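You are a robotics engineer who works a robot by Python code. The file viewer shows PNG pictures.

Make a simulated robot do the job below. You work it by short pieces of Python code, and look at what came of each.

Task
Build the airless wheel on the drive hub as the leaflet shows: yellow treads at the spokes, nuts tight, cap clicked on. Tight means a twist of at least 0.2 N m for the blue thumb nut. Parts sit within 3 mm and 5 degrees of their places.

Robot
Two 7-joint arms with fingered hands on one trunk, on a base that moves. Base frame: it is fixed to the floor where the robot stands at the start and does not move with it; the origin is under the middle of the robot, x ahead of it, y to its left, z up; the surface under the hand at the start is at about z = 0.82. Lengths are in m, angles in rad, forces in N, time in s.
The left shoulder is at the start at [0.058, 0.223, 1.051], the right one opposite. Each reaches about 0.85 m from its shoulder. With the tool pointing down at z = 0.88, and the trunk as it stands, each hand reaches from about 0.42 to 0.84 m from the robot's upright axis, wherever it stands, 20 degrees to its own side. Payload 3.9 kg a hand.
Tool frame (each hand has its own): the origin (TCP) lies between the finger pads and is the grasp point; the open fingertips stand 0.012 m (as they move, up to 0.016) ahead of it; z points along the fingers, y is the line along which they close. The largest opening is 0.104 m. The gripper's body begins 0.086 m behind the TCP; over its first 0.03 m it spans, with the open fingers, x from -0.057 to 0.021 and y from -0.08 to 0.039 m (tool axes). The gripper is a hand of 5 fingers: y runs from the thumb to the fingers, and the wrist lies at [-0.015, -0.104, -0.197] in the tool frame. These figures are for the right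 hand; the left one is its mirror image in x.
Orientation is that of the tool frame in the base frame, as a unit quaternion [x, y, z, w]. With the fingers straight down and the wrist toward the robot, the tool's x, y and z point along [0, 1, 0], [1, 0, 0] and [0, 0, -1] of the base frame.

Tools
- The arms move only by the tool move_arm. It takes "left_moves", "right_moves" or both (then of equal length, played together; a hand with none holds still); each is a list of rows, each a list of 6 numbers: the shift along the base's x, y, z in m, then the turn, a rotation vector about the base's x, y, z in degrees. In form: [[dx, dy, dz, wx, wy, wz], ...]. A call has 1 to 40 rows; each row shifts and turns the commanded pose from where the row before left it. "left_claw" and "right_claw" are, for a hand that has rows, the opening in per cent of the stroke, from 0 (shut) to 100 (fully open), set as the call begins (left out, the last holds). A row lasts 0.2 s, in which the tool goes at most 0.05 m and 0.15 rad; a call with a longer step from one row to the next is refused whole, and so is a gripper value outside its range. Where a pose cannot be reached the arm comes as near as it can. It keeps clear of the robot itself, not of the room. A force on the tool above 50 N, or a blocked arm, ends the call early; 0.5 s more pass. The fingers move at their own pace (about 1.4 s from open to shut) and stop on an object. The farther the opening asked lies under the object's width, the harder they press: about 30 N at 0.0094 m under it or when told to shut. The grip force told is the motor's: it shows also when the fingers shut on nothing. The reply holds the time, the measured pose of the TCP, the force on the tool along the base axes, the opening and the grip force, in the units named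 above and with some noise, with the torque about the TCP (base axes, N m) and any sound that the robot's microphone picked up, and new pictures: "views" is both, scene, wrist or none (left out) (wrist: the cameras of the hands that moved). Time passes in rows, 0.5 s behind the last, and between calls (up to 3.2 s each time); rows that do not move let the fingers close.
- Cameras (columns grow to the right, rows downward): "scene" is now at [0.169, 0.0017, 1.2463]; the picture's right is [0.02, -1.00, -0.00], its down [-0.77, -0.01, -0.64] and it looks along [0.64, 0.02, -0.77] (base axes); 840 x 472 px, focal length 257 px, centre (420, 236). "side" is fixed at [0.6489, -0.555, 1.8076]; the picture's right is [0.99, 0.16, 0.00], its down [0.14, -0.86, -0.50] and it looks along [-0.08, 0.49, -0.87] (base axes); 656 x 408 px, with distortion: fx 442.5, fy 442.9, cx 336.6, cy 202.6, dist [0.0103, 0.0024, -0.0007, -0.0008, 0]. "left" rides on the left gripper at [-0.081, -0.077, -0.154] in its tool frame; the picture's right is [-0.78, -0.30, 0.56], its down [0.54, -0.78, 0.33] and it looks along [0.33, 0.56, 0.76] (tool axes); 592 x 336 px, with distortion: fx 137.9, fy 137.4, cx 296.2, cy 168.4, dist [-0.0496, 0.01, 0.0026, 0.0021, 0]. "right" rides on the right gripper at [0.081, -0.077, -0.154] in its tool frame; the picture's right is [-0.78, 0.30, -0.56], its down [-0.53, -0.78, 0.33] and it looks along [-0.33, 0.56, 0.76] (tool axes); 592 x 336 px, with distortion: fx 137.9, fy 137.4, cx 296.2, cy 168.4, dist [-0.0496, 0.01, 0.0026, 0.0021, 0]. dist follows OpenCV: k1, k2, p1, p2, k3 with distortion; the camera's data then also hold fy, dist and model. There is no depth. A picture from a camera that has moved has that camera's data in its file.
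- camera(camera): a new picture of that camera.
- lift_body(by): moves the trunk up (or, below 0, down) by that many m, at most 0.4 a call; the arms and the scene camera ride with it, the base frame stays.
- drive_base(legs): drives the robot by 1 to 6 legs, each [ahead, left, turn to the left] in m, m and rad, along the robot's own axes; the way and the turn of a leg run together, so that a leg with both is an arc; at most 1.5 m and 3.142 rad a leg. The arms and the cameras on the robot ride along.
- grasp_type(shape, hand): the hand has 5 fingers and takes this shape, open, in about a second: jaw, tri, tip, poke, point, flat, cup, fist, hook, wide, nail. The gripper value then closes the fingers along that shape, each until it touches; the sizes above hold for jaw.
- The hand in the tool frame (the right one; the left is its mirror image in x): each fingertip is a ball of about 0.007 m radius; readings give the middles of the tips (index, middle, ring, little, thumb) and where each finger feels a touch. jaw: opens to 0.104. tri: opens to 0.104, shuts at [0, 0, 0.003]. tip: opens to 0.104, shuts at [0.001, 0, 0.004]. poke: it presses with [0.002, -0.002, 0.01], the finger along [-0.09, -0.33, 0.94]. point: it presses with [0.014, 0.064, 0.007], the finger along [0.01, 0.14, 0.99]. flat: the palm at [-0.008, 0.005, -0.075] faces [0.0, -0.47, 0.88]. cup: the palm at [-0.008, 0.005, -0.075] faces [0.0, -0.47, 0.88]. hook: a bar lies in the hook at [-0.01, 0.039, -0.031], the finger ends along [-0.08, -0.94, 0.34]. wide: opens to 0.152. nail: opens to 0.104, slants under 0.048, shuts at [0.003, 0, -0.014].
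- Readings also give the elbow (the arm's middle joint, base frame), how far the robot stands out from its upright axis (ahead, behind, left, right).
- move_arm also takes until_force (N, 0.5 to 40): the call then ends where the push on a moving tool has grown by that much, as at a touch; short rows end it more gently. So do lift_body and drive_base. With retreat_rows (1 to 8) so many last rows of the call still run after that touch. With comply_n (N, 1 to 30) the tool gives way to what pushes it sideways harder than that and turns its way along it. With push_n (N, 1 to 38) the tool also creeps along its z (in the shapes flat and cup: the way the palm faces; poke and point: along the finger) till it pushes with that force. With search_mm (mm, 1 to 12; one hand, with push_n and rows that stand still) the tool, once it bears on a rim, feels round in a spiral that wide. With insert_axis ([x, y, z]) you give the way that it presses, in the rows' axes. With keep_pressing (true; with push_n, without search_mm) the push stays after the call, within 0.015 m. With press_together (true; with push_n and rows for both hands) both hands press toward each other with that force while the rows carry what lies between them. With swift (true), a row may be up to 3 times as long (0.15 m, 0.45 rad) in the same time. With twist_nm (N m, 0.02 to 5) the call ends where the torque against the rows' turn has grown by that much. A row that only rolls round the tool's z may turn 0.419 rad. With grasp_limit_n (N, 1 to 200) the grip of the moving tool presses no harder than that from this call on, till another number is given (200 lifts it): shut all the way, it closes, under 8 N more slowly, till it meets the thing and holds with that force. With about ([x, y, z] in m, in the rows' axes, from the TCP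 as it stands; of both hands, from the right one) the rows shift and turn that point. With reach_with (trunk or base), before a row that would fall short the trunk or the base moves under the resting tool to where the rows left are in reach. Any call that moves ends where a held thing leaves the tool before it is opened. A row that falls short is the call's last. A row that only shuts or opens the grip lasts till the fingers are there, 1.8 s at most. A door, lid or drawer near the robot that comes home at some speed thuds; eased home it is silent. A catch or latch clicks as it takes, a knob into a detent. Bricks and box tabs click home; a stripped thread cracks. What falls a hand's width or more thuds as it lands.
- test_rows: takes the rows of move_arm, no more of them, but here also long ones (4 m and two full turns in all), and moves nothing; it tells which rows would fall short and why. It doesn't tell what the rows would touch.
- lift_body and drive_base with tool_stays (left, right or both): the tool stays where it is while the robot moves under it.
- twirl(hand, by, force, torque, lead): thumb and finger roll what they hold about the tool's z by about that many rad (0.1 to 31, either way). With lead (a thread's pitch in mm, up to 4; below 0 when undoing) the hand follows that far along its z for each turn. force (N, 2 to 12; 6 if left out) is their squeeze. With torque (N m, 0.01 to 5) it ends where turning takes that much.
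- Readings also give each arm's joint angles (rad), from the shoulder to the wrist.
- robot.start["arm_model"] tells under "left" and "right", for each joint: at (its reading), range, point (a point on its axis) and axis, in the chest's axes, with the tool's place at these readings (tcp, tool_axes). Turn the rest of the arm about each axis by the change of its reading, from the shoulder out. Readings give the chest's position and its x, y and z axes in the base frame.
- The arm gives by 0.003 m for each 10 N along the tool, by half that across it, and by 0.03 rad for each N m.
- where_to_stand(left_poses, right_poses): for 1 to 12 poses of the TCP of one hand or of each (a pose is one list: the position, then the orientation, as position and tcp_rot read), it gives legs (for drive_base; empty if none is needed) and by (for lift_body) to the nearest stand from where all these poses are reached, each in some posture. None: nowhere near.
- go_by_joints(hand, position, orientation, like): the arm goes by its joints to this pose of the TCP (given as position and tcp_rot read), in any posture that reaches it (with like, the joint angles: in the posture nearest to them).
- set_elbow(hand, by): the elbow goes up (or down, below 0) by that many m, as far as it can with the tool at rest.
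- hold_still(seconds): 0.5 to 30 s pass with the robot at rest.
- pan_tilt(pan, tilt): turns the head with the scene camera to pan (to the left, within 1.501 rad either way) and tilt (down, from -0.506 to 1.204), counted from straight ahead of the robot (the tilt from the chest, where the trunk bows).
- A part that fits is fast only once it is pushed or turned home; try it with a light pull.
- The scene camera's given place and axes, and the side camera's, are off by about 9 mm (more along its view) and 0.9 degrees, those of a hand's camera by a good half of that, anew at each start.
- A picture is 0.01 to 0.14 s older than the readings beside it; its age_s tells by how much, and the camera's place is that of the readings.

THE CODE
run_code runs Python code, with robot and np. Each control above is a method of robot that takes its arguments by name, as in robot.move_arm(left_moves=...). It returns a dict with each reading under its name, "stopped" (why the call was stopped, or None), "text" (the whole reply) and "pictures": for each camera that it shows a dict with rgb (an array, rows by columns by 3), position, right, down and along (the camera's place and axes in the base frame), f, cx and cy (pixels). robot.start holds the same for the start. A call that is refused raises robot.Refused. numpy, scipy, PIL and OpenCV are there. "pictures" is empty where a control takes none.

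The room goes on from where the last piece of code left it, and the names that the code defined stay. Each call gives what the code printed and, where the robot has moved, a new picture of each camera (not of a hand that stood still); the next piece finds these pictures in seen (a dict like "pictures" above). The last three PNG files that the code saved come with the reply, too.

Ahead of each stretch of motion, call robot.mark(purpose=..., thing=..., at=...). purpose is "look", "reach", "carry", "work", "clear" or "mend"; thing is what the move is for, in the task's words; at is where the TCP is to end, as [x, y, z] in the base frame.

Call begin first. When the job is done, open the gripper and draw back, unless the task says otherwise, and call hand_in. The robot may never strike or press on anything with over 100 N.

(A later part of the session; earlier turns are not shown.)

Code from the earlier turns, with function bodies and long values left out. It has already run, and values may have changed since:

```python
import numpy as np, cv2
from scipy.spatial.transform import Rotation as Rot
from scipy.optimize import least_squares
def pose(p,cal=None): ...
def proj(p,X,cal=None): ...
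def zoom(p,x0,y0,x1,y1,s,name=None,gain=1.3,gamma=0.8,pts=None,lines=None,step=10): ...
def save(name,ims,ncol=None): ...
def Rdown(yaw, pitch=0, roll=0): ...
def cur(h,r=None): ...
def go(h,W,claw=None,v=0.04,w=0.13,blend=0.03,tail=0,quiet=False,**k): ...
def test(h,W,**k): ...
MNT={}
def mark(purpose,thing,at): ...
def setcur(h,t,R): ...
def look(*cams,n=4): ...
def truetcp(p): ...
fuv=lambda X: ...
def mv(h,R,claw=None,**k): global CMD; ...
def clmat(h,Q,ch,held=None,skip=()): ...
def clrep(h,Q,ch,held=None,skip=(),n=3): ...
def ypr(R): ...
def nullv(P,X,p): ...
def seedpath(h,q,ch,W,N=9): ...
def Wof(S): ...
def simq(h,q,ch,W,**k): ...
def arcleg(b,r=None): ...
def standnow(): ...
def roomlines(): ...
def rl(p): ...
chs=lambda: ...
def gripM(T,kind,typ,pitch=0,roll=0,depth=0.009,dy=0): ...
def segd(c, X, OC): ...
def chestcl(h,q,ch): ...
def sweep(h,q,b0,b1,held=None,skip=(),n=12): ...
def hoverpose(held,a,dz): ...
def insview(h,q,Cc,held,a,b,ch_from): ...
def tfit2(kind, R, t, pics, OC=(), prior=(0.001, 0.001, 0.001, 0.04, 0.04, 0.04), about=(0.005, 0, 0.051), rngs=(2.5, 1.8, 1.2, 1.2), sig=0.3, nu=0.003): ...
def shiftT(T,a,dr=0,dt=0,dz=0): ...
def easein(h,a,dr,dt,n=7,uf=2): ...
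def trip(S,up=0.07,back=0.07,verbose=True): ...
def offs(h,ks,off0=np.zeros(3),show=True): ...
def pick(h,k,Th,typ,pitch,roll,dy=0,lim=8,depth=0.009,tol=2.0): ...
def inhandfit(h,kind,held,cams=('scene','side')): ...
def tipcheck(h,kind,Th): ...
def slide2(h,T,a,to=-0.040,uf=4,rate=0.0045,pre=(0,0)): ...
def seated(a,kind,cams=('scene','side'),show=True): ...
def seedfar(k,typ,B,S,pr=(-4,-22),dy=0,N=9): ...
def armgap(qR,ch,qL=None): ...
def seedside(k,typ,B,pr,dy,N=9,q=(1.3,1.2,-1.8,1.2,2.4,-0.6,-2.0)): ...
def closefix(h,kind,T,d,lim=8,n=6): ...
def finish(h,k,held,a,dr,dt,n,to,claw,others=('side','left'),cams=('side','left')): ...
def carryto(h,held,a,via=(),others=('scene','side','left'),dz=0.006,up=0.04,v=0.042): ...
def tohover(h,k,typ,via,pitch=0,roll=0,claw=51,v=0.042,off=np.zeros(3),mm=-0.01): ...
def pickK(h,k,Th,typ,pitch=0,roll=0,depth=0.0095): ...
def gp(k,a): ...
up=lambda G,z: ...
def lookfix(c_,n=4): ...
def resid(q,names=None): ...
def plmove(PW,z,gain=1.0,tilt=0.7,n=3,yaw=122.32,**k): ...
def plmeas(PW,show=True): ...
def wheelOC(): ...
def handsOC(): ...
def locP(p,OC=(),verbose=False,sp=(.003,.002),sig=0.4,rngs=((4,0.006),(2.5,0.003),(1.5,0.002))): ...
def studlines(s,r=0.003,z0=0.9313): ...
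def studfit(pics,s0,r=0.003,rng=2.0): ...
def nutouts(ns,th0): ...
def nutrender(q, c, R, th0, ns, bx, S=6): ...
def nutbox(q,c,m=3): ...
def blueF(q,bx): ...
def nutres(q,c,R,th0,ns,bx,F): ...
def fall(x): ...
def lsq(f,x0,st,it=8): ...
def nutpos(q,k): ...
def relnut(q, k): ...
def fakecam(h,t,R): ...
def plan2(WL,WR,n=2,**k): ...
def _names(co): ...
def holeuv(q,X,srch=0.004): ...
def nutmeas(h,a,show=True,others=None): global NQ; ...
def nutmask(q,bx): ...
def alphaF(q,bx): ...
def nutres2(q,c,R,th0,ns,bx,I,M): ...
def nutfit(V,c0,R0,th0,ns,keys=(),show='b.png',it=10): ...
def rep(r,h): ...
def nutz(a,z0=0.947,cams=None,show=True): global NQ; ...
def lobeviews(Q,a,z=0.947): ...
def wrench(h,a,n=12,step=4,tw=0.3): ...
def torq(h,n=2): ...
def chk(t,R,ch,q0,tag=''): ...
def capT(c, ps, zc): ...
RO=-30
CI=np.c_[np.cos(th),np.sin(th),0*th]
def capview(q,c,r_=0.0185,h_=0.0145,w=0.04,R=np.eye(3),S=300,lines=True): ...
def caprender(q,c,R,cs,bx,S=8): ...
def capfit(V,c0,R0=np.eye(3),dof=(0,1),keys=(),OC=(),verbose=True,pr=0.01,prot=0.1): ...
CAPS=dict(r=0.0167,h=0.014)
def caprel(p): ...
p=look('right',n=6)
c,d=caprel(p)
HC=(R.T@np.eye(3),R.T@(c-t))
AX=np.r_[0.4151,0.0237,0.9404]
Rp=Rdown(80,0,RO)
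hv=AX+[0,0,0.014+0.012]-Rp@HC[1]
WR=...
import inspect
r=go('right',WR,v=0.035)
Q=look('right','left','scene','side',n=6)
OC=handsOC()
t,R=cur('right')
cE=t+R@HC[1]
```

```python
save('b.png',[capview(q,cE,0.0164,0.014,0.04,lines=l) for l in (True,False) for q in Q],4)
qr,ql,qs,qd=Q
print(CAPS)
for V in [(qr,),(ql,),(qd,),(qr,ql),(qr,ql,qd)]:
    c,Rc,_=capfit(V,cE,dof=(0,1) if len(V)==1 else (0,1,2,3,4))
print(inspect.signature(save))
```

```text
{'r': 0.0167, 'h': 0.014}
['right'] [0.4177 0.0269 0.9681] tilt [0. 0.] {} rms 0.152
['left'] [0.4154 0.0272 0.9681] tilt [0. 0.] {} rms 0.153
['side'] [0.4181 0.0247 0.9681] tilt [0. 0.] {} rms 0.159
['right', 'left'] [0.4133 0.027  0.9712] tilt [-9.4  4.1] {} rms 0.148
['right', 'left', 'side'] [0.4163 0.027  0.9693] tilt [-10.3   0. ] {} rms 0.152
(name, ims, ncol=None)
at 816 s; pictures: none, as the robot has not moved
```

View /workdir/runs/start0/b.png

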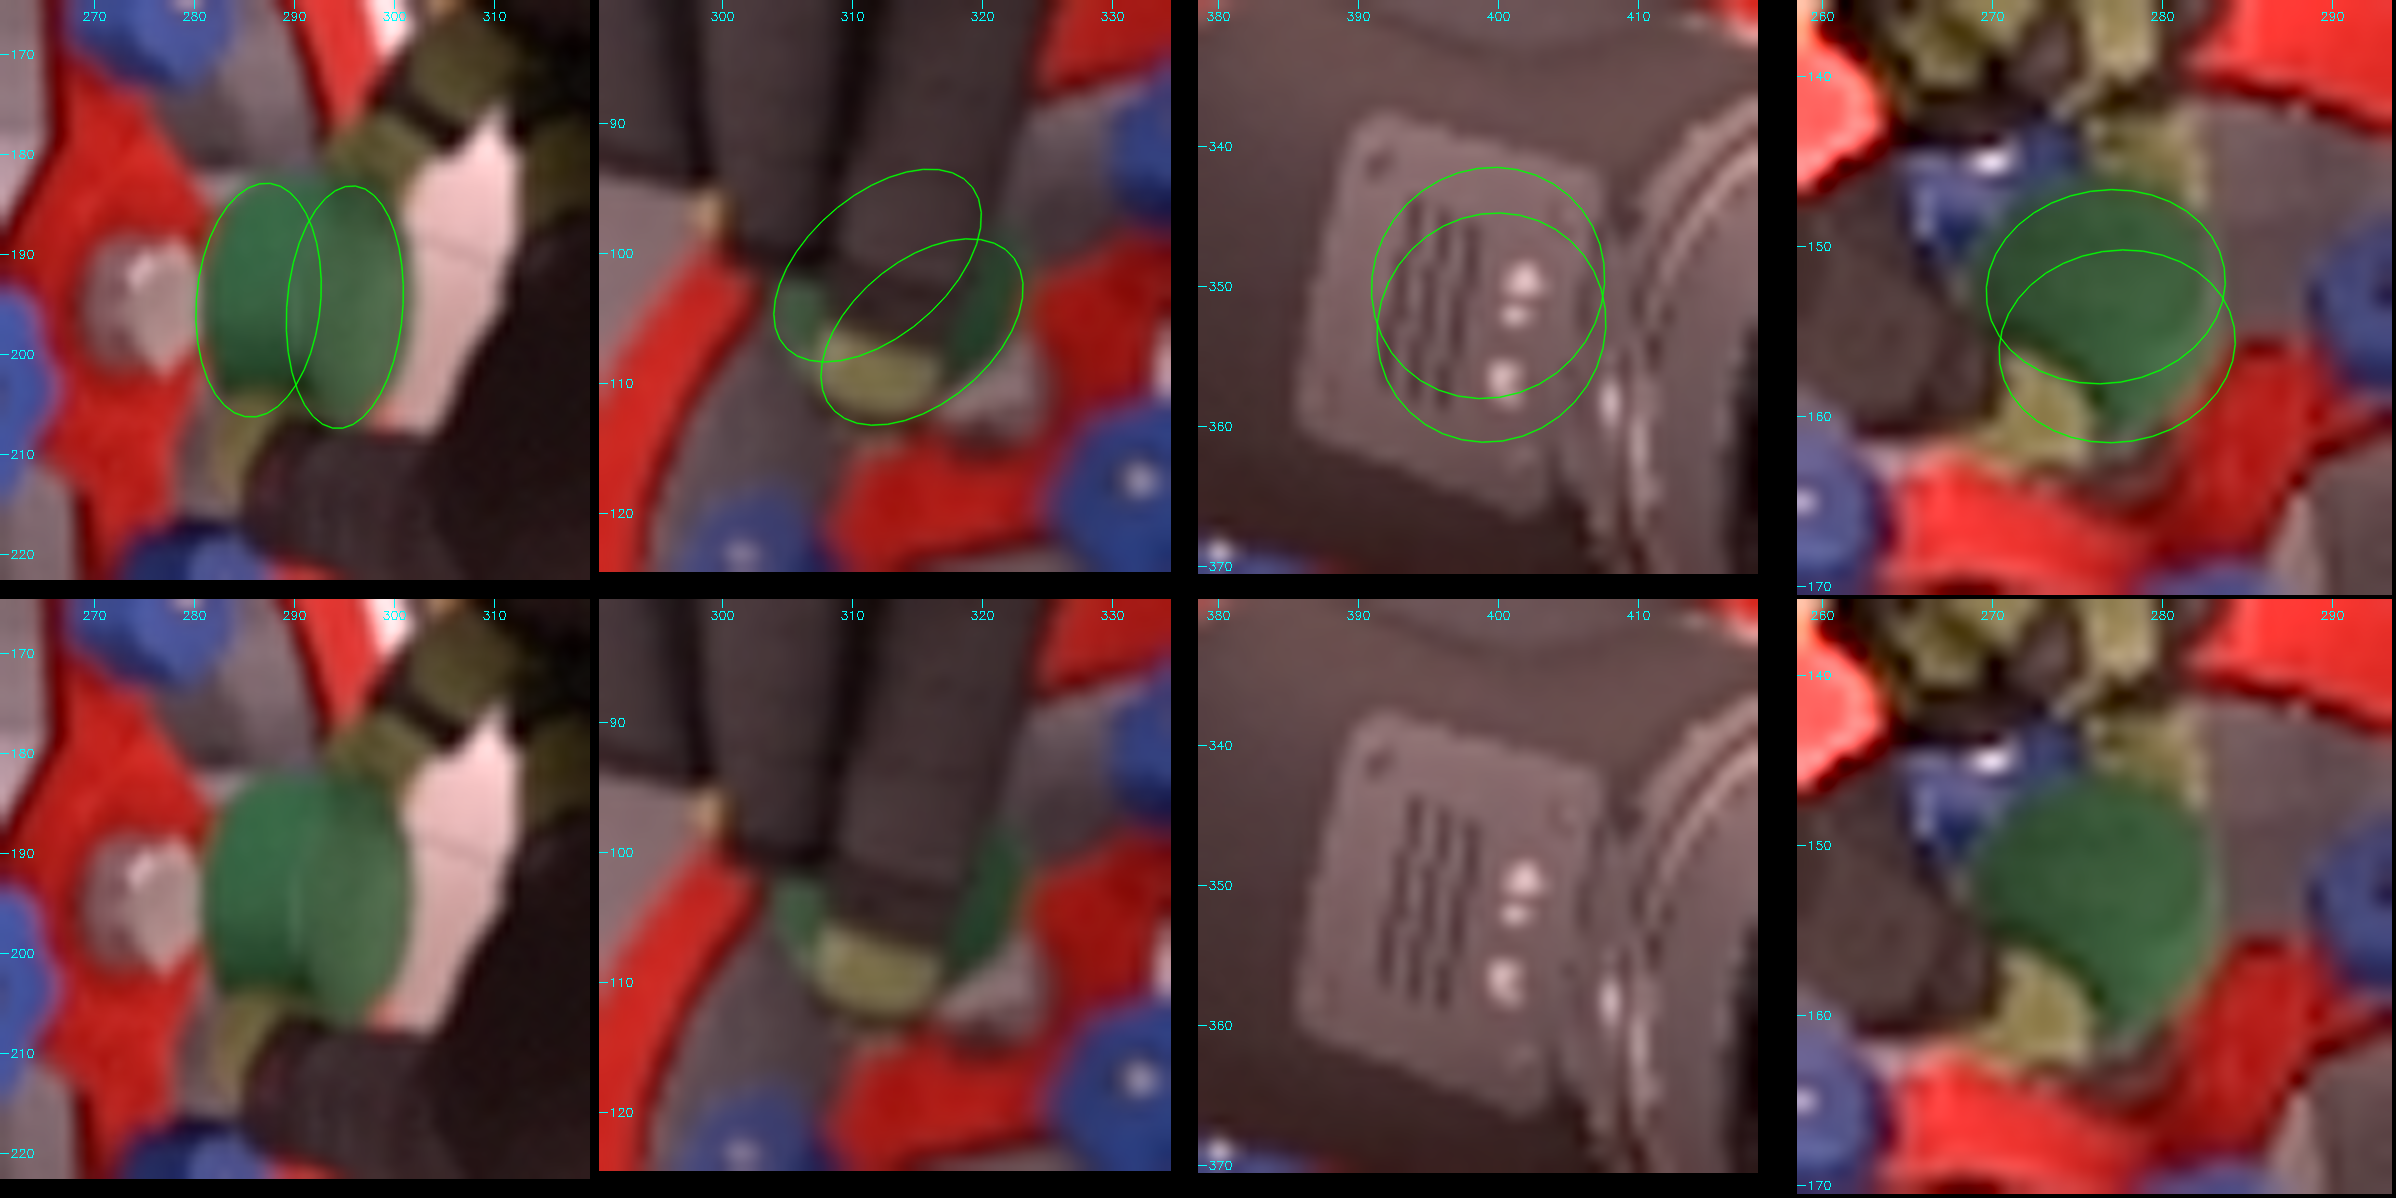

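```python
cand=[]
for k,v in list(globals().items()):
    vs=v if isinstance(v,(list,tuple)) else [v]
    for i,q in enumerate(vs):
        if isinstance(q,dict) and 'rgb' in q and q.get('cam')=='right' and 'tcp' in q:
            if np.linalg.norm(q['tcp'][0]-[0.794,-0.1733,0.8316])<0.006: cand.append((k,i,q)); print(k,i,q['tcp'][0],q.get('tips',[[0]])[0])
q0=cand[0][2]
qr2=look('right',n=16); locP(qr2,handsOC(),True)
ims=[zoom(q,270,174,312,216,14,gain=2) for q in [c_[2] for c_ in cand[:2]]+[qr2]]
save('a.png',ims)
```

```text
p 0 [ 0.794  -0.1733  0.8316] [0.0001 0.0227 0.0035]
locP right [] edges 129 med 0.52 [-0.9  7.5 -1.2  0.3 -0.6  1.6]
at 816 s; pictures: a.png
```

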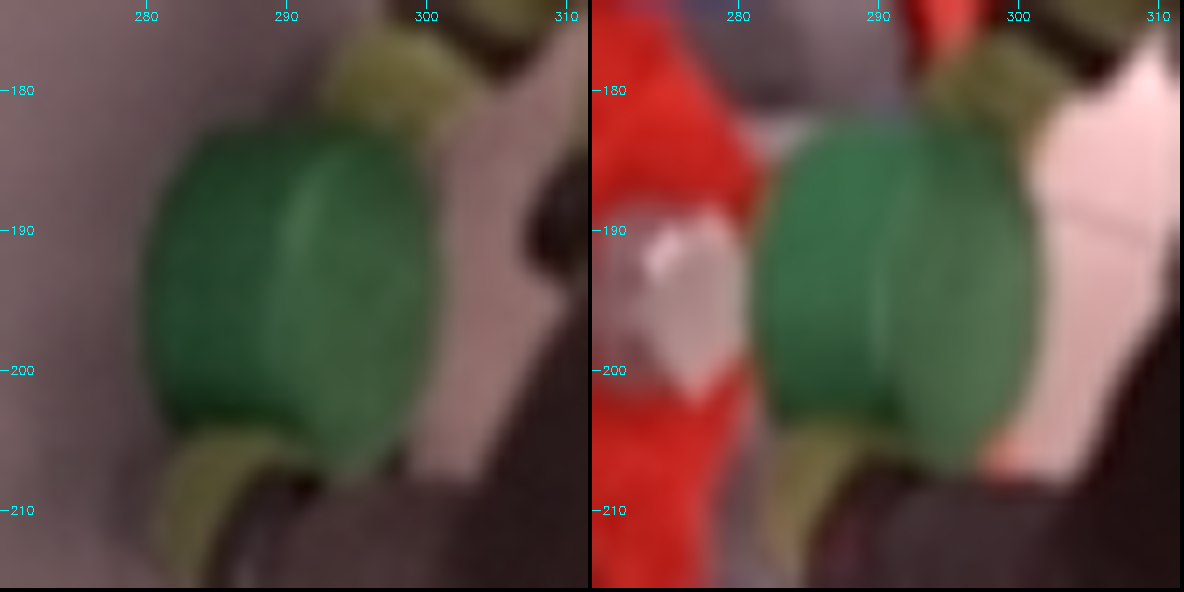

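View /workdir/runs/start0/a.png

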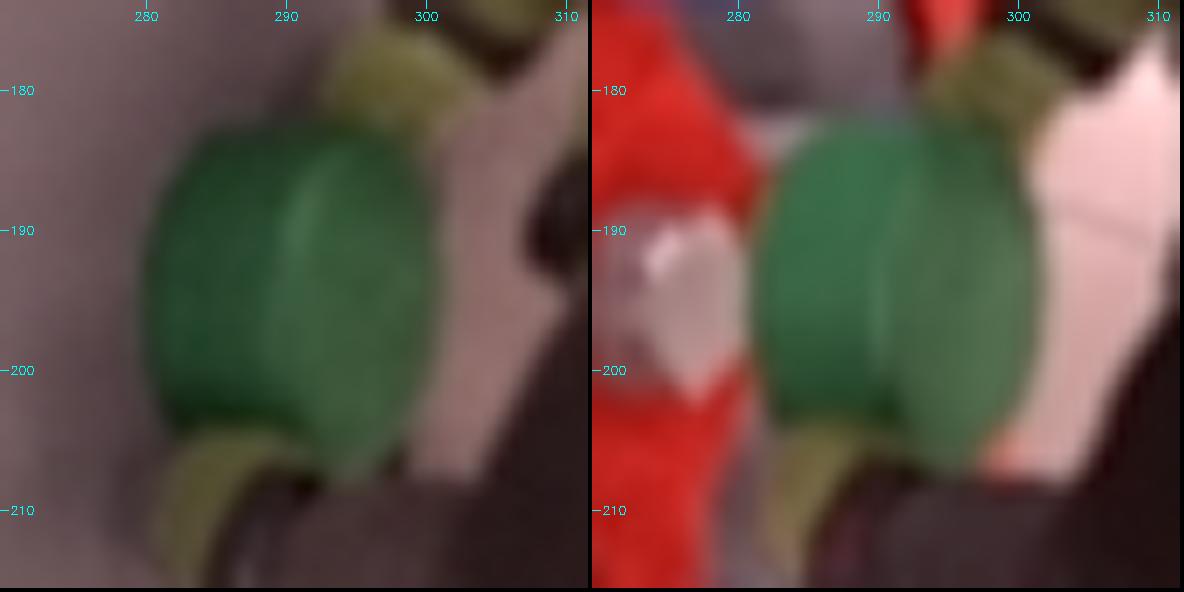

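```python
from scipy.ndimage import map_coordinates
from scipy.spatial import ConvexHull
TH_=np.linspace(0,2*np.pi,48,endpoint=False); C48=np.c_[np.cos(TH_),np.sin(TH_),0*TH_]
def cappts(c,R,r_,h_,ch=0.001): 
    L=np.r_[C48*(r_-ch),C48*r_-[0,0,ch],C48*r_-[0,0,h_]]; return L
def isgreen(C): return (C[...,1]>1.12*C[...,0])&(C[...,1]>1.1*C[...,2])
def capedges(q,c,R,r_,h_,rg=2.2):
    L=cappts(c,R,r_,h_); U=proj(q,c+L@R.T); hl=ConvexHull(U).vertices; I=q['rgb'].astype(float); s=np.linspace(-rg,rg,23); out=[]
    for a,b,d in zip(np.roll(hl,1),hl,np.roll(hl,-1)):
        t=U[d]-U[a]; n=np.array([t[1],-t[0]]); n/=np.linalg.norm(n)
        if n@(U[b]-U.mean(0))<0: n=-n
        P=U[b]+s[:,None]*n; C=np.stack([map_coordinates(I[...,k],[P[:,1],P[:,0]],order=3,mode='nearest') for k in range(3)],1) if 0 else np.stack([map_coordinates(I[...,k],[P[:,1],P[:,0]],order=1) for k in range(3)],1)
        ci,co=C[:3].mean(0),C[-3:].mean(0)
        if not isgreen(ci) or isgreen(co): continue
        if co[1]>0.8*co[0] and co[2]<0.72*co[1]: continue  # fingertip
        if co.mean()<28: continue
        dd=co-ci
        if np.linalg.norm(dd)<18: continue
        w=np.clip((C-ci)@dd/(dd@dd),0,1); e=rg-np.trapezoid(w,s)
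        out.append((b,U[b]+e*n,n))
    return out
def capfit2(V,c0,R0=np.eye(3),dof=(0,1,2),r_=0.0164,h_=0.014,fit_r=False,pri=None,verbose=True):
    dof=list(dof); x=np.zeros(len(dof)+1)
    def un(x):
        d=np.zeros(5); d[dof]=x[:-1]; R=Rot.from_rotvec([d[3]*50,d[4]*50,0]).as_matrix()@R0; return c0+d[:3]+(R-R0)@[0,0,0.007],R,r_+(x[-1] if fit_r else 0)
    for it in range(5):
        c,R,rr=un(x); E=[capedges(q,c,R,rr,h_) for q in V]
        def f(x):
            c,R,rr=un(x); L=cappts(c,R,rr,h_); o=[x/0.01]
            for q,e in zip(V,E):
                if e: o.append(np.sum((proj(q,c+L[[k[0] for k in e]]@R.T)-np.array([k[1] for k in e]))*np.array([k[2] for k in e]),1)/0.3)
            return np.concatenate(o)
        o=least_squares(f,x,loss='cauchy',x_scale=1e-3); x=o.x
    c,R,rr=un(x)
    if verbose: print([q['cam'] for q in V],[len(e) for e in E],c.round(4),'tilt',np.degrees(R[:2,2]).round(1),'r %.1f'%(rr*1000),'med %.2f'%np.median(np.abs(o.fun)))
    return c,R,rr
ql=look('left',n=16); qd=look('side',n=16); qr=qr2; OC=handsOC()
for q in (ql,qd): locP(q,OC)
for V,dof in [((qr,),(0,1)),((ql,),(0,1)),((qd,),(0,1)),((qr,qd),(0,1,2)),((qr,ql),(0,1,2)),((qr,ql,qd),(0,1,2)),((qr,ql,qd),(0,1,2,3,4))]:
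    c,Rc,rr=capfit2(V,cE,dof=dof,fit_r=len(V)==3)
c,Rc,rr=capfit2((qr,ql,qd),cE,fit_r=True)
def cv2_(q,c,R,rr,w=0.035,lines=True):
    u=proj(q,(c+AX)/2-[0,0,0.005]); w=max(12,np.linalg.norm(proj(q,c+w*pose(q)[0][:,0])-proj(q,c)))
    return zoom(q,u[0]-w,u[1]-w,u[0]+w,u[1]+w,int(280/w),gain=2,lines=[proj(q,c+(CI*rr-[0,0,z])@R.T) for z in(0,0.014)]+[proj(q,AX+CI*0.009-[0,0,z]) for z in (0,0.0087)] if lines else None)
save('a.png',[cv2_(q,c,Rc,rr,lines=l) for l in(True,False) for q in (qr,ql,qd)],3)
TT=[robot.camera(camera='scene') for _ in range(12)]
print('right_touch' in TT[0])
if 'right_touch' in TT[0]:
    print(np.mean([[t_['right_touch'][0],t_['right_touch'][4]] for t_ in TT],0), np.mean([t_['right_fingertips'] for t_ in TT],0)[[0,4]])
```

```text
['right'] [39] [0.4185 0.0271 0.9681] tilt [0. 0.] r 16.4 med 1.17
['left'] [4] [0.4173 0.026  0.9681] tilt [0. 0.] r 16.4 med 0.39
['side'] [20] [0.4152 0.0279 0.9681] tilt [0. 0.] r 16.4 med 0.64
['right', 'side'] [41, 21] [0.4154 0.0264 0.9715] tilt [0. 0.] r 16.4 med 0.72
['right', 'left'] [39, 2] [0.4087 0.0244 0.9751] tilt [0. 0.] r 16.4 med 0.36
['right', 'left', 'side'] [37, 4, 21] [0.4154 0.0262 0.971 ] tilt [0. 0.] r 17.6 med 0.41
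['right', 'left', 'side'] [39, 5, 18] [0.4154 0.0264 0.9706] tilt [-3.5 -0.5] r 17.0 med 0.39
['right', 'left', 'side'] [37, 4, 21] [0.4154 0.0262 0.971 ] tilt [0. 0.] r 17.6 med 0.41
False
at 816 s; pictures: a.png
```

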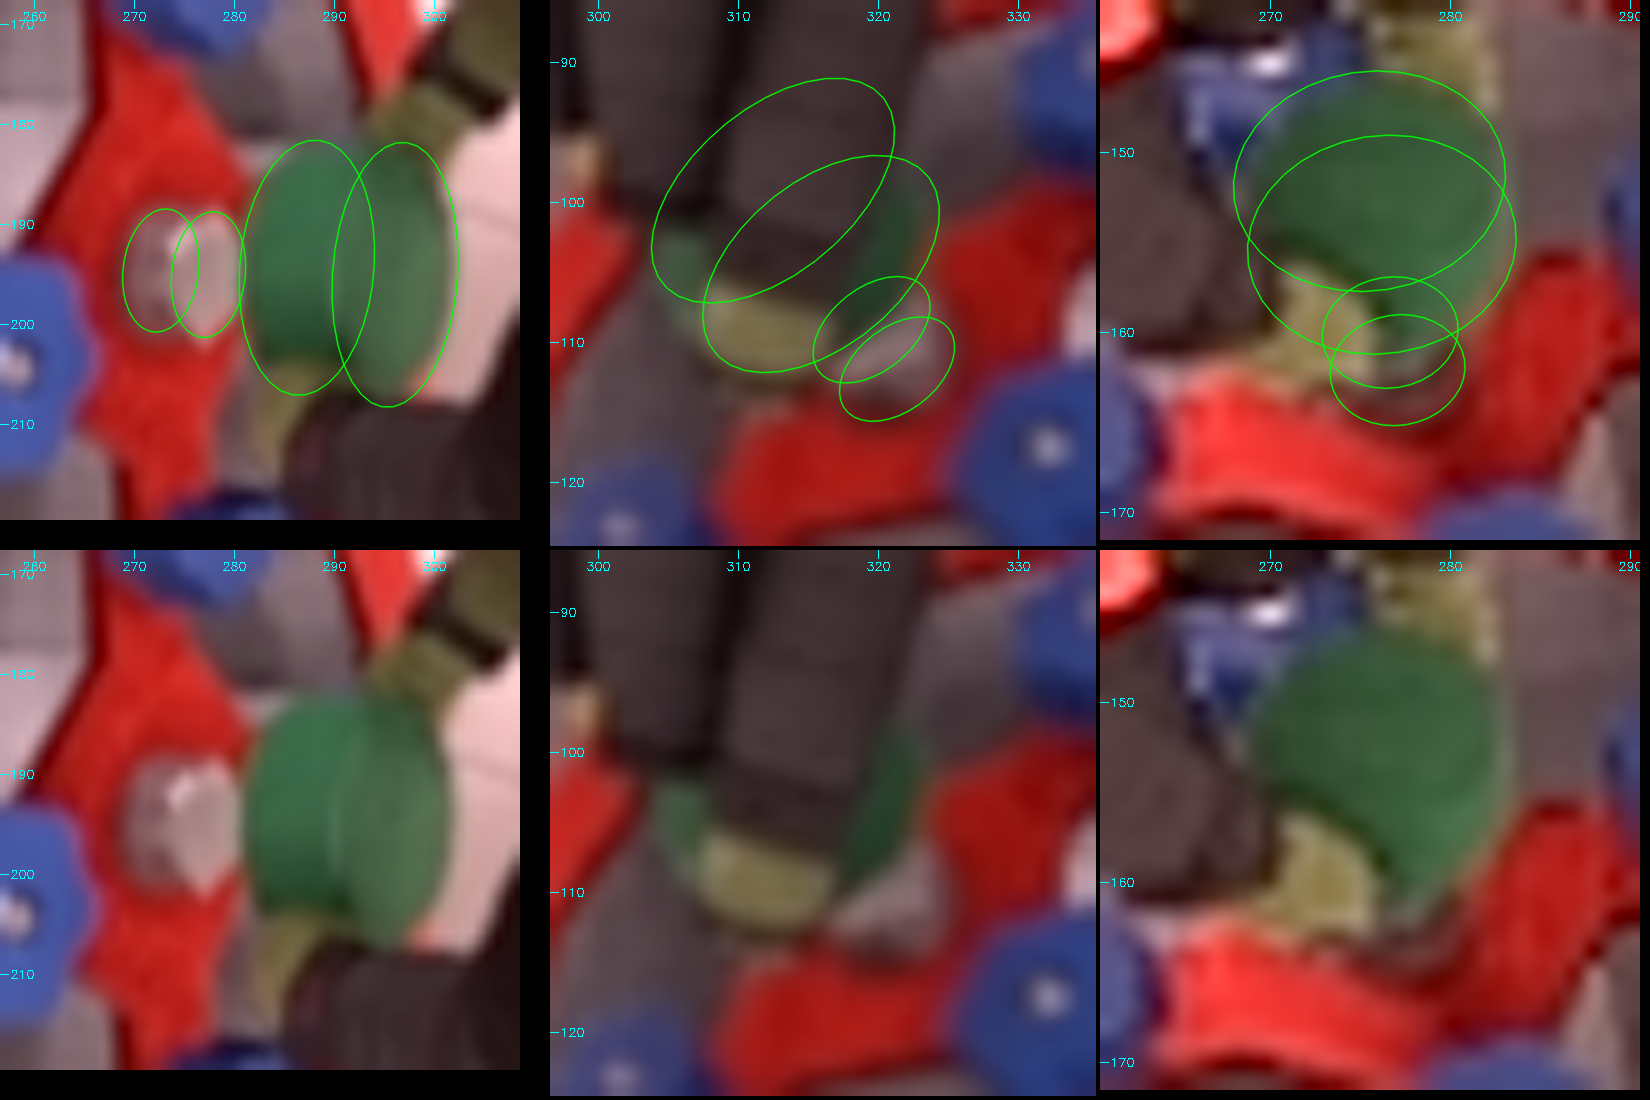

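```python
t,R=cur('right'); cC=np.array([0.4157,0.0263,0.9705]); HC2=R.T@(cC-t); print(HC2)
d=np.r_[(AX-cC)[:2]*0.85,-0.0135]
mark('carry','green cap',t+d)
r=mv('right',[np.r_[d*0.6,0,0,0],np.r_[d*0.4,0,0,0]],claw=0,grasp_limit_n=14)
def capnow(show=True,n=10,dof=(0,1,2)):
    global qr,ql,qd
    qr,ql,qd=look('right','left','side',n=n); OC=handsOC()
    for q in (qr,ql,qd):
        locP(q,OC)
        if q['cam'] in MNT: setcur(q['cam'],*truetcp(q))
    t,R=cur('right'); cE=t+R@HC2; print('tcp',t,ypr(R),'expected',cE)
    c,Rc,rr=capfit2((qr,ql,qd),cE,r_=0.017,dof=dof); capfit2((qr,ql,qd),cE,r_=0.017,dof=(0,1,2,3,4))
    print('cap-AX mm',((c-AX)*1000).round(1))
    if show: save('a.png',[cv2_(q,c,Rc,rr,lines=l) for l in(True,False) for q in (qr,ql,qd)],3)
    return c
cC=capnow()
```

```text
[-0.0035  0.0014 -0.0044]
t 817.3 stopped: None
  right [0.4136 0.0221 0.9504] (raw-) [ 0.1 -0.5  1.3] yaw 79.9 z [ 0.488 -0.086 -0.869] F [-0.5, 0.5, -1.2] M [0.04, -0.03, 0.02] w 0.0284 g 14.3 
    q [0.463, 0.349, -1.103, 2.295, 0.23, -1.412, -0.222] elb [0.2653, -0.3335, 0.9922]
  * right_touch [[0.0007, 0.0167, 0.0025], None, None, None, [-0.0028, -0.0146, 0.0023]]
tcp [0.4161 0.0241 0.9511] [ 79.8249   0.2379 -29.8767] expected [0.4173 0.0253 0.9566]
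['right', 'left', 'side'] [17, 0, 5] [0.4141 0.0242 0.9584] tilt [0. 0.] r 17.0 med 0.44
['right', 'left', 'side'] [14, 0, 5] [0.4134 0.0246 0.9575] tilt [-6.2  1.1] r 17.0 med 0.25
cap-AX mm [-1.   0.5 18. ]
at 817 s; pictures: scene, right, side, a.png
```

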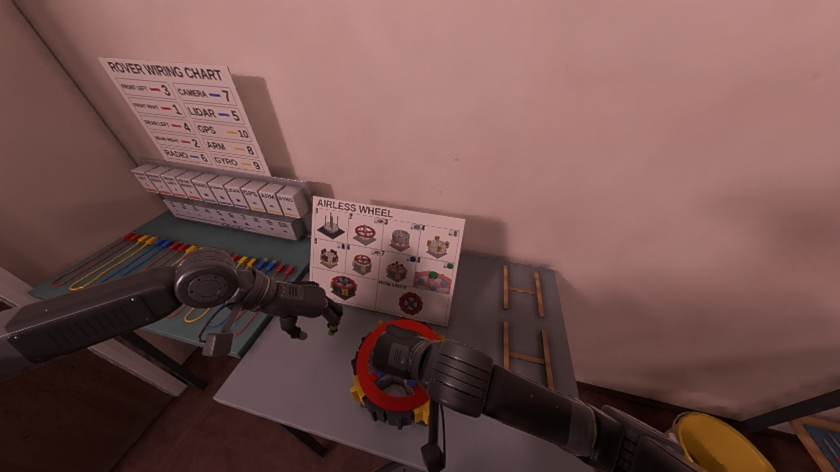

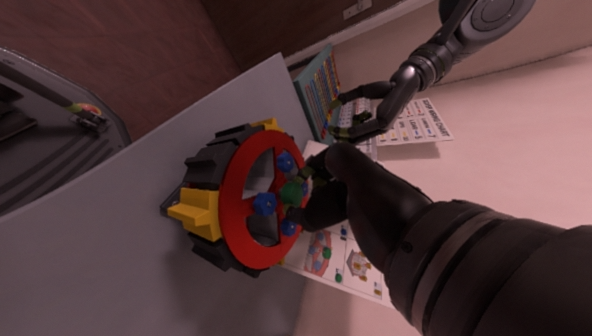

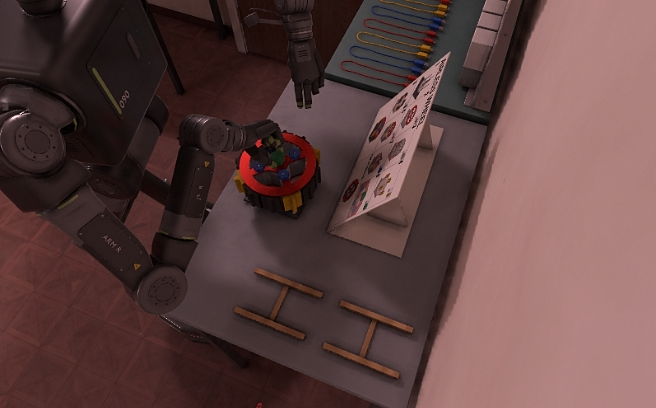

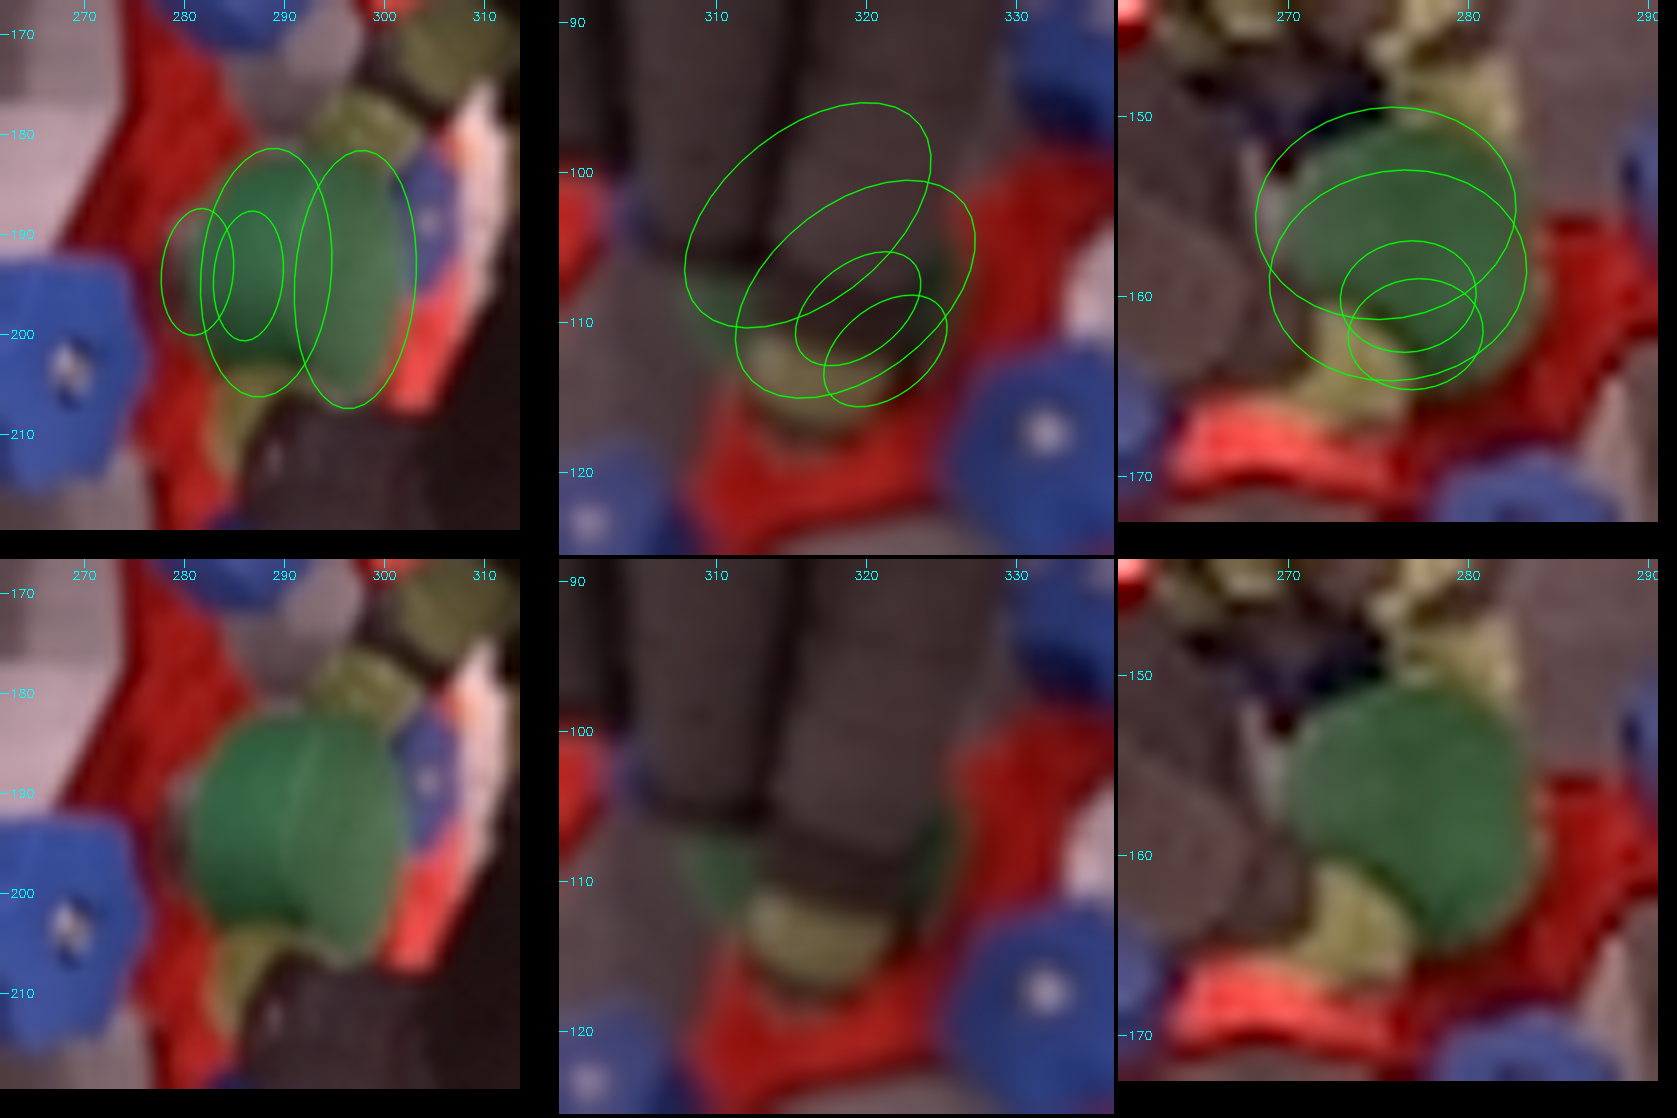

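```python
def isgreen(C): return (C[...,1]>1.03*C[...,0])&(C[...,1]>1.05*C[...,2])
src=inspect.getsource(capedges).replace("co.mean()<28","co.mean()<5").replace("np.linalg.norm(dd)<18","np.linalg.norm(dd)<12")
exec(src)
c0=np.array([0.416,0.024,0.9565])
for V,dof in [((qr,),(0,1)),((ql,),(0,1)),((qd,),(0,1)),((qr,qd),(0,1,2)),((qr,ql,qd),(0,1,2)),((qr,ql,qd),(0,1,2,3,4))]:
    c,Rc,rr=capfit2(V,c0,dof=dof,r_=0.0166)
c,Rc,rr=capfit2((qr,ql,qd),c0,r_=0.0166)
save('a.png',[cv2_(q,cc,np.eye(3),0.0166) for cc in(c,np.r_[AX[:2],0.9565]) for q in (qr,ql,qd)],3)
```

```text
['right'] [43] [0.416  0.0238 0.9565] tilt [0. 0.] r 16.6 med 0.93
['left'] [3] [0.4155 0.0273 0.9565] tilt [0. 0.] r 16.6 med 0.06
['side'] [32] [0.4166 0.0228 0.9565] tilt [0. 0.] r 16.6 med 0.38
['right', 'side'] [43, 34] [0.4158 0.0236 0.9569] tilt [0. 0.] r 16.6 med 0.74
['right', 'left', 'side'] [43, 1, 34] [0.4158 0.0236 0.9569] tilt [0. 0.] r 16.6 med 0.78
['right', 'left', 'side'] [43, 5, 35] [0.4148 0.0238 0.9562] tilt [-8.5 -2.8] r 16.6 med 0.59
['right', 'left', 'side'] [43, 1, 34] [0.4158 0.0236 0.9569] tilt [0. 0.] r 16.6 med 0.78
at 817 s; pictures: a.png
```

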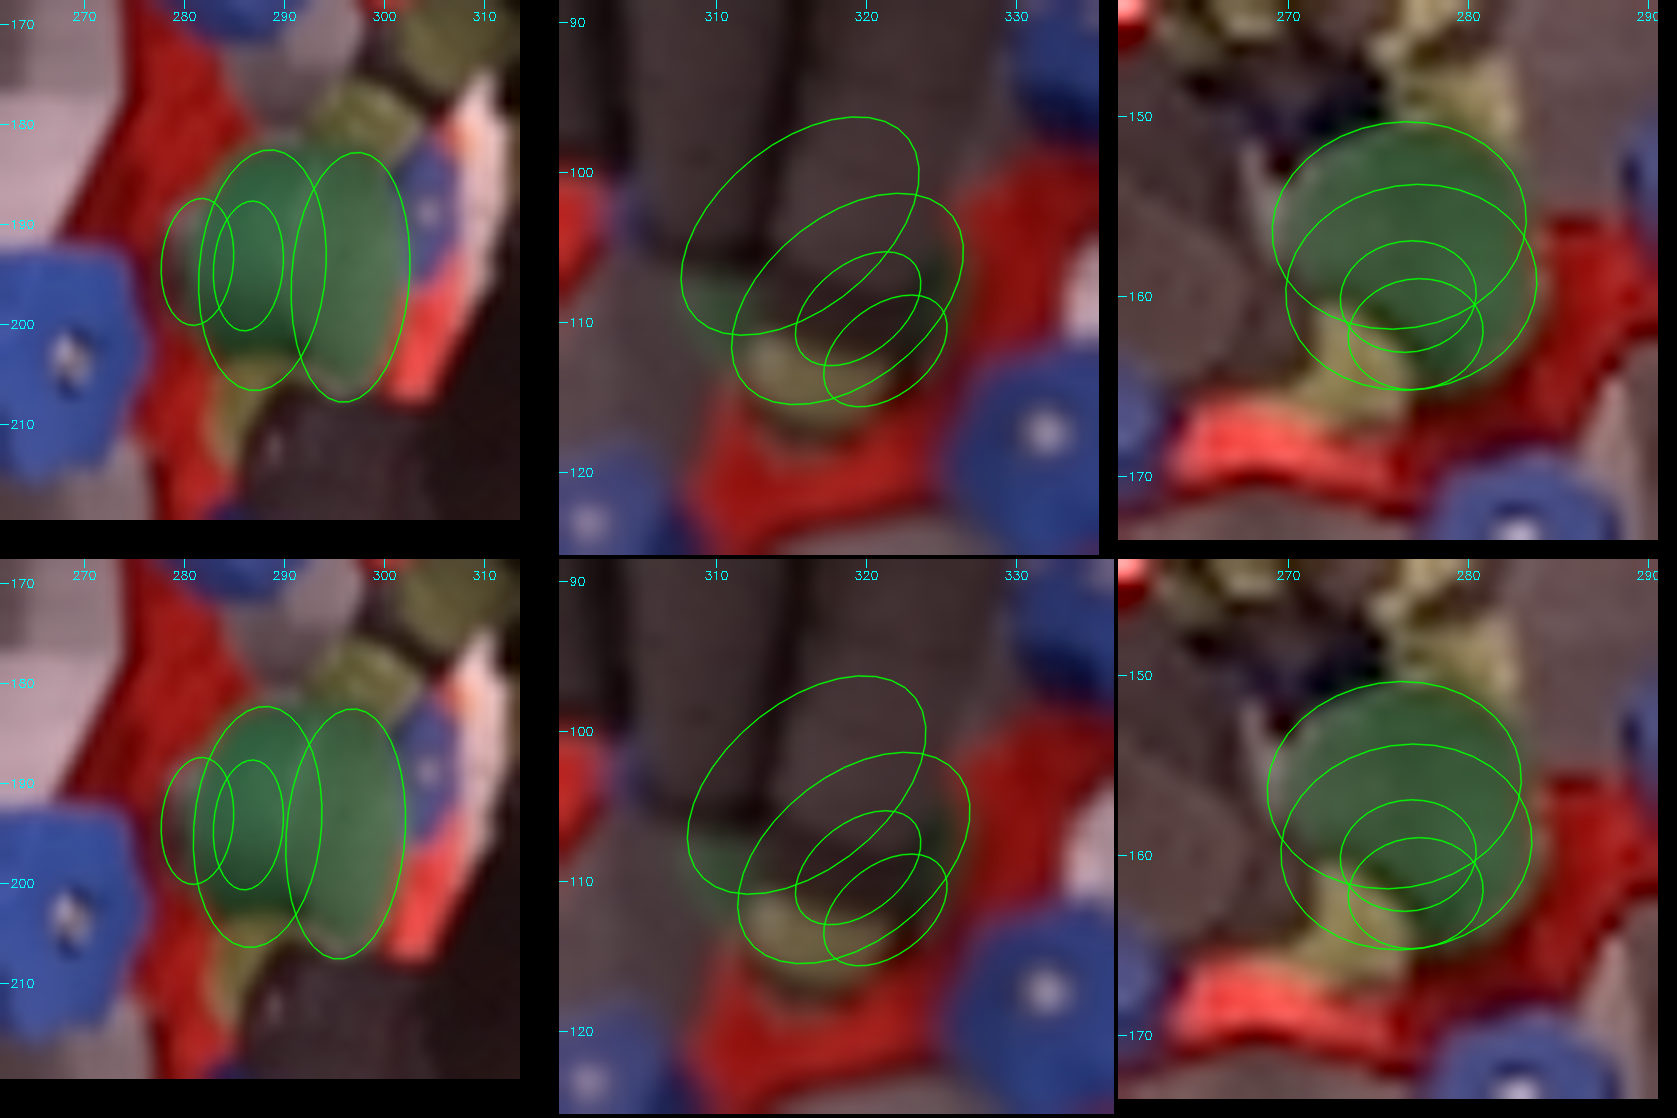

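```python
t,R=cur('right'); cC=np.array([0.4159,0.0236,0.9567]); HC2=R.T@(cC-t)
mark('carry','green cap',t+[-0.0008,0,-0.011])
r=mv('right',[[-0.0008,0,-0.0015,0,0,0]]+[[0,0,-0.0015,0,0,0]]*8,until_force=5)
rep(r,'right')
def capnow(show=True,n=10,dof=(0,1,2),c0=None):
    global qr,ql,qd
    qr,ql,qd=look('right','left','side',n=n); OC=handsOC()
    for q in (qr,ql,qd):
        locP(q,OC)
        if q['cam'] in MNT: setcur(q['cam'],*truetcp(q))
    t,R=cur('right'); cE=t+R@HC2 if c0 is None else c0; print('tcp',t,ypr(R),'expected',cE)
    c,Rc,rr=capfit2((qr,ql,qd),cE,r_=0.0166,dof=dof); capfit2((qr,ql,qd),cE,r_=0.0166,dof=(0,1,2,3,4))
    print('cap-AX mm',((c-AX)*1000).round(1))
    if show: save('a.png',[cv2_(q,c,Rc,rr,lines=l) for l in(True,False) for q in (qr,ql,qd)],3)
    return c
cC=capnow()
```

```text
t 819.7 stopped: stopped in row 9 (right hand): the force on the tool changed by as much as was asked; the commanded pose now lies on the row's line, as far along as the tool got
  right [0.4129 0.0217 0.9425] (raw-) [ 0.7 -0.8  0.8] yaw 79.9 z [ 0.492 -0.083 -0.867] F [1.2, 0.1, 0.3] M [0.03, -0.03, -0.02] w 0.0287 g 14.3 
    q [0.443, 0.363, -1.114, 2.288, 0.211, -1.379, -0.223] elb [0.2562, -0.3378, 0.9891]
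  * right_touch [[0.0004, 0.017, 0.0035], None, None, None, [-0.0007, -0.0146, 0.0021]]
stopped stopped in row 9 (right hand): the force on the tool changed by as much as was asked; the commanded pose now lies on the row's line, as far along as the tool got
t: 819.7
right_position: [0.4136, 0.0209, 0.9433]
right_tcp_rot: [0.086, 0.962, -0.02, 0.257]
right_contact_force: [1.2, 0.1, 0.3]
right_moment: [0.03, -0.03, -0.02]
right_gripper_width: 0.0287
right_grip_force: 14.3
right_shape: tip
right_fingertips: [[0.0011, 0.0217, 0.004], [-0.009, -0.0015, -0.0579], [-0.0253, -0.0049, -0.0655], [-0.0371, -0.0048, -0.0698], [0.0002, -0.0199, 0.0024]]
right_touch: [[0.0004, 0.017, 0.0035], -, -, -, [-0.0007, -0.0146, 0.0021]]
right_joint angles: [0.443, 0.363, -1.114, 2.288, 0.211, -1.379, -0.223]
right_elbow: [0.2562, -0.3378, 0.9891]
right joints allow a turn about the tool's z of: [0.873, -3.665]
stopped in row 9 (right hand): the force on the tool changed by as much as was asked; the commanded pose now lies on the row's line, as far along as the tool got
tcp [0.4152 0.0233 0.9432] [ 79.8703   0.4938 -30.1086] expected [0.4149 0.0229 0.9488]
['right', 'left', 'side'] [42, 1, 34] [0.4147 0.0241 0.9486] tilt [0. 0.] r 16.6 med 0.97
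['right', 'left', 'side'] [41, 1, 34] [0.4134 0.0245 0.9488] tilt [-7.2  1.4] r 16.6 med 0.59
cap-AX mm [-0.4  0.4  8.2]
at 820 s; pictures: scene, right, side, a.png
```

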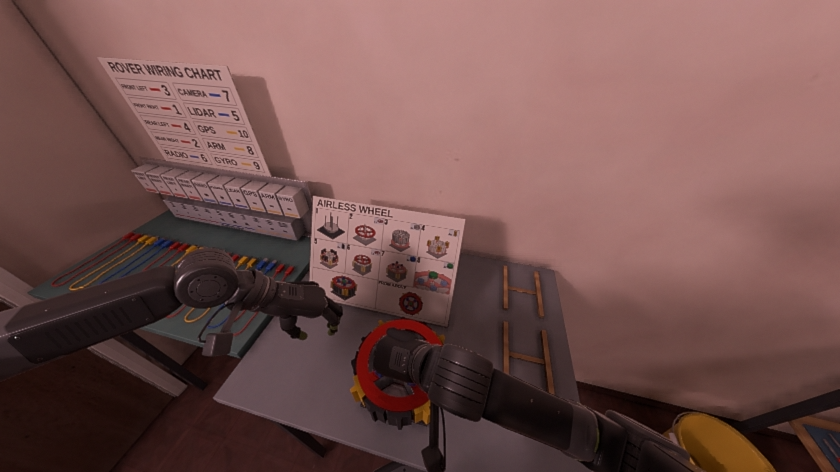

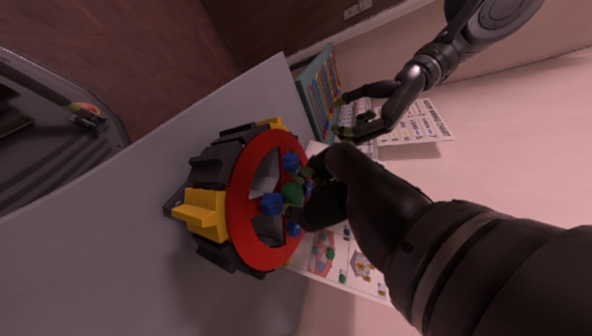

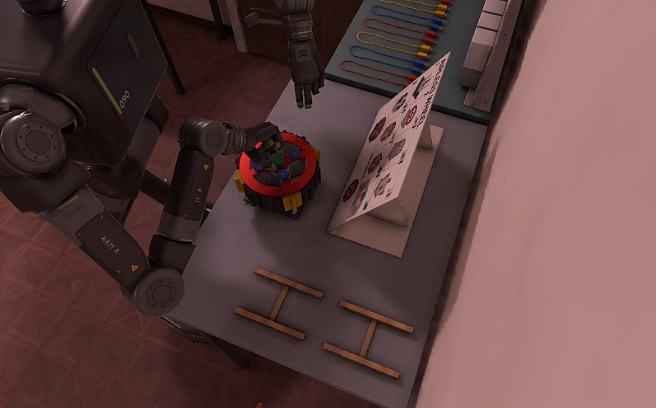

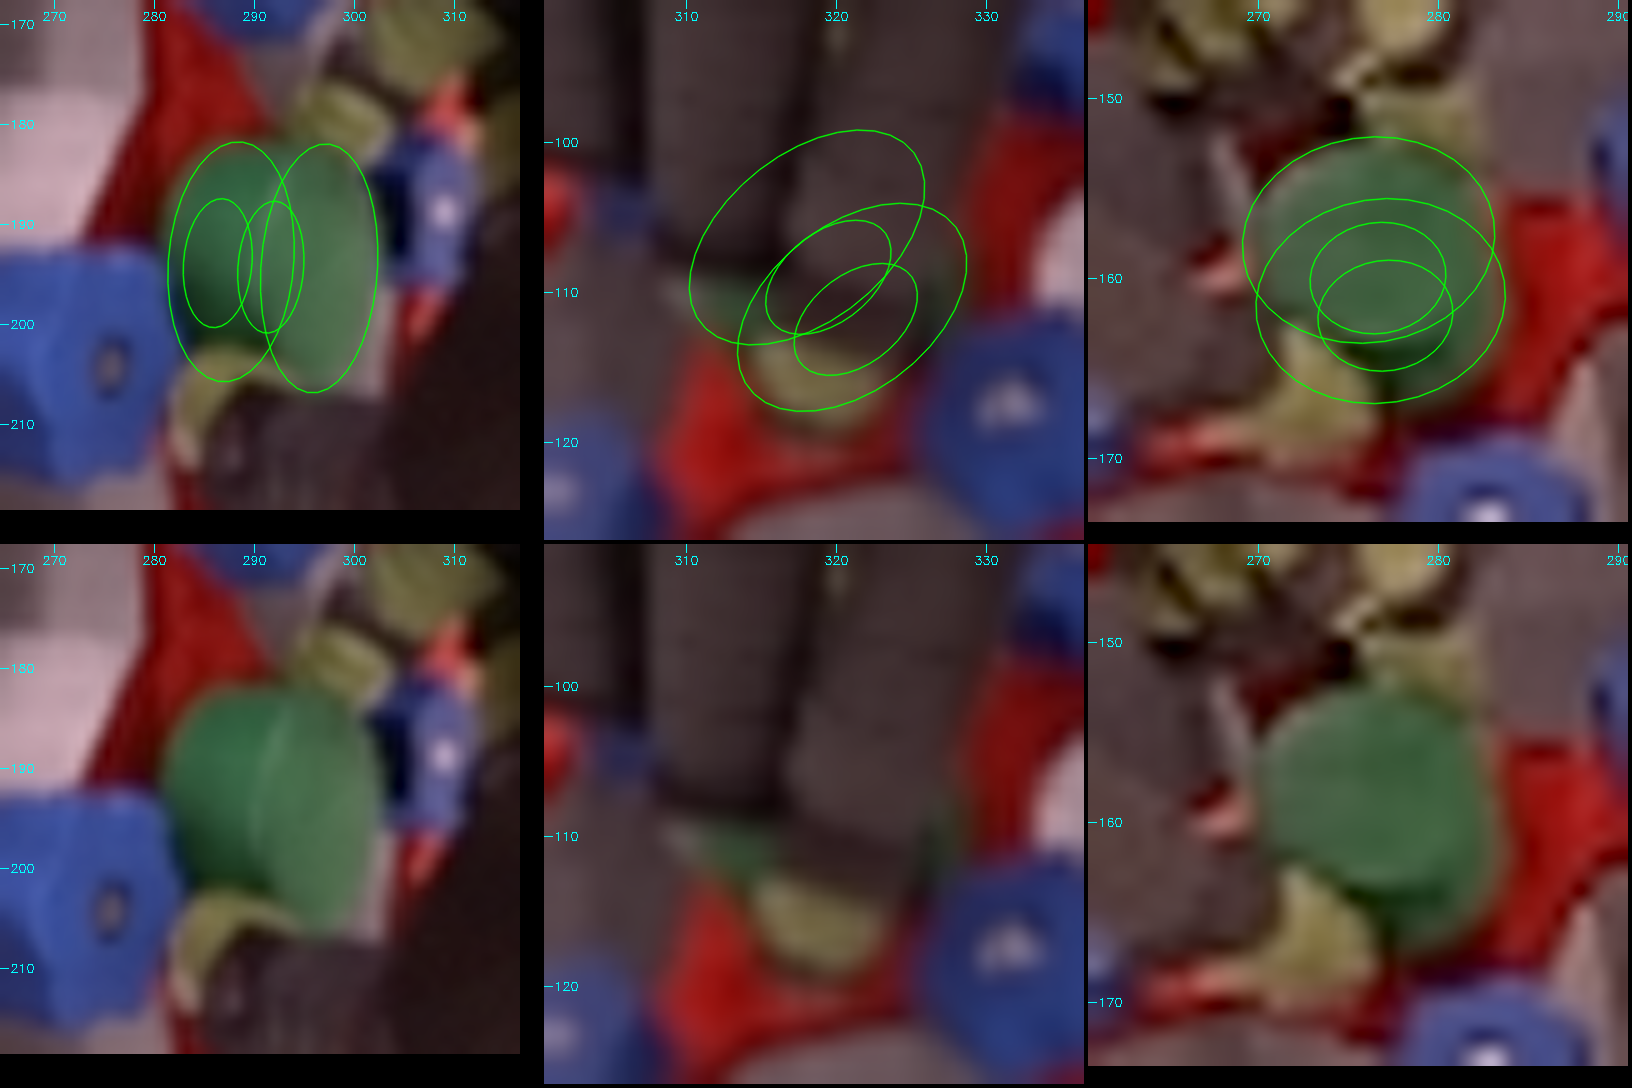

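```python
t,R=cur('right')
mark('work','green cap',t+[0,0,0.020])
r=mv('right',[[0]*6,[0,0,0.002,0,0,0],[0,0,0.009,0,0,0],[0,0,0.009,0,0,0]],claw=38)
rep(r,'right')
cC=capnow(c0=np.r_[AX[:2],0.948])
```

```text
t 821.8 stopped: None
  right [0.4136 0.0203 0.9608] (raw-) [-0.2 -1.1  1.3] yaw 79.9 z [ 0.491 -0.083 -0.867] F [0.0, 0.2, 0.7] M [0.05, 0.04, -0.02] w 0.0397 g 0.0 
    q [0.475, 0.347, -1.091, 2.321, 0.248, -1.44, -0.22] elb [0.2686, -0.333, 0.9962]
  * heard snap
stopped None
t: 821.8
right_position: [0.4134, 0.0192, 0.9621]
right_tcp_rot: [0.086, 0.962, -0.02, 0.257]
right_contact_force: [0.0, 0.2, 0.7]
right_moment: [0.05, 0.04, -0.02]
right_gripper_width: 0.0397
right_grip_force: 0.0
right_shape: tip
right_fingertips: [[0.0001, 0.0268, 0.0038], [-0.009, -0.0038, -0.0472], [-0.0249, -0.0073, -0.0549], [-0.0359, -0.0082, -0.0622], [0.0001, -0.0266, 0.0027]]
right_joint angles: [0.475, 0.347, -1.091, 2.321, 0.248, -1.44, -0.22]
right_elbow: [0.2686, -0.333, 0.9962]
right joints allow a turn about the tool's z of: [1.047, -3.665]
heard: snap
tcp [0.4157 0.0216 0.9617] [ 79.8514   0.3393 -29.8971] expected [0.4151 0.0237 0.948 ]
['right', 'left', 'side'] [52, 27, 41] [0.4143 0.0235 0.9476] tilt [0. 0.] r 16.6 med 0.68
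['right', 'left', 'side'] [52, 26, 43] [0.4133 0.0233 0.9477] tilt [-10.   -2.3] r 16.6 med 0.63
cap-AX mm [-0.8 -0.2  7.2]
at 822 s; pictures: scene, right, side, a.png
```

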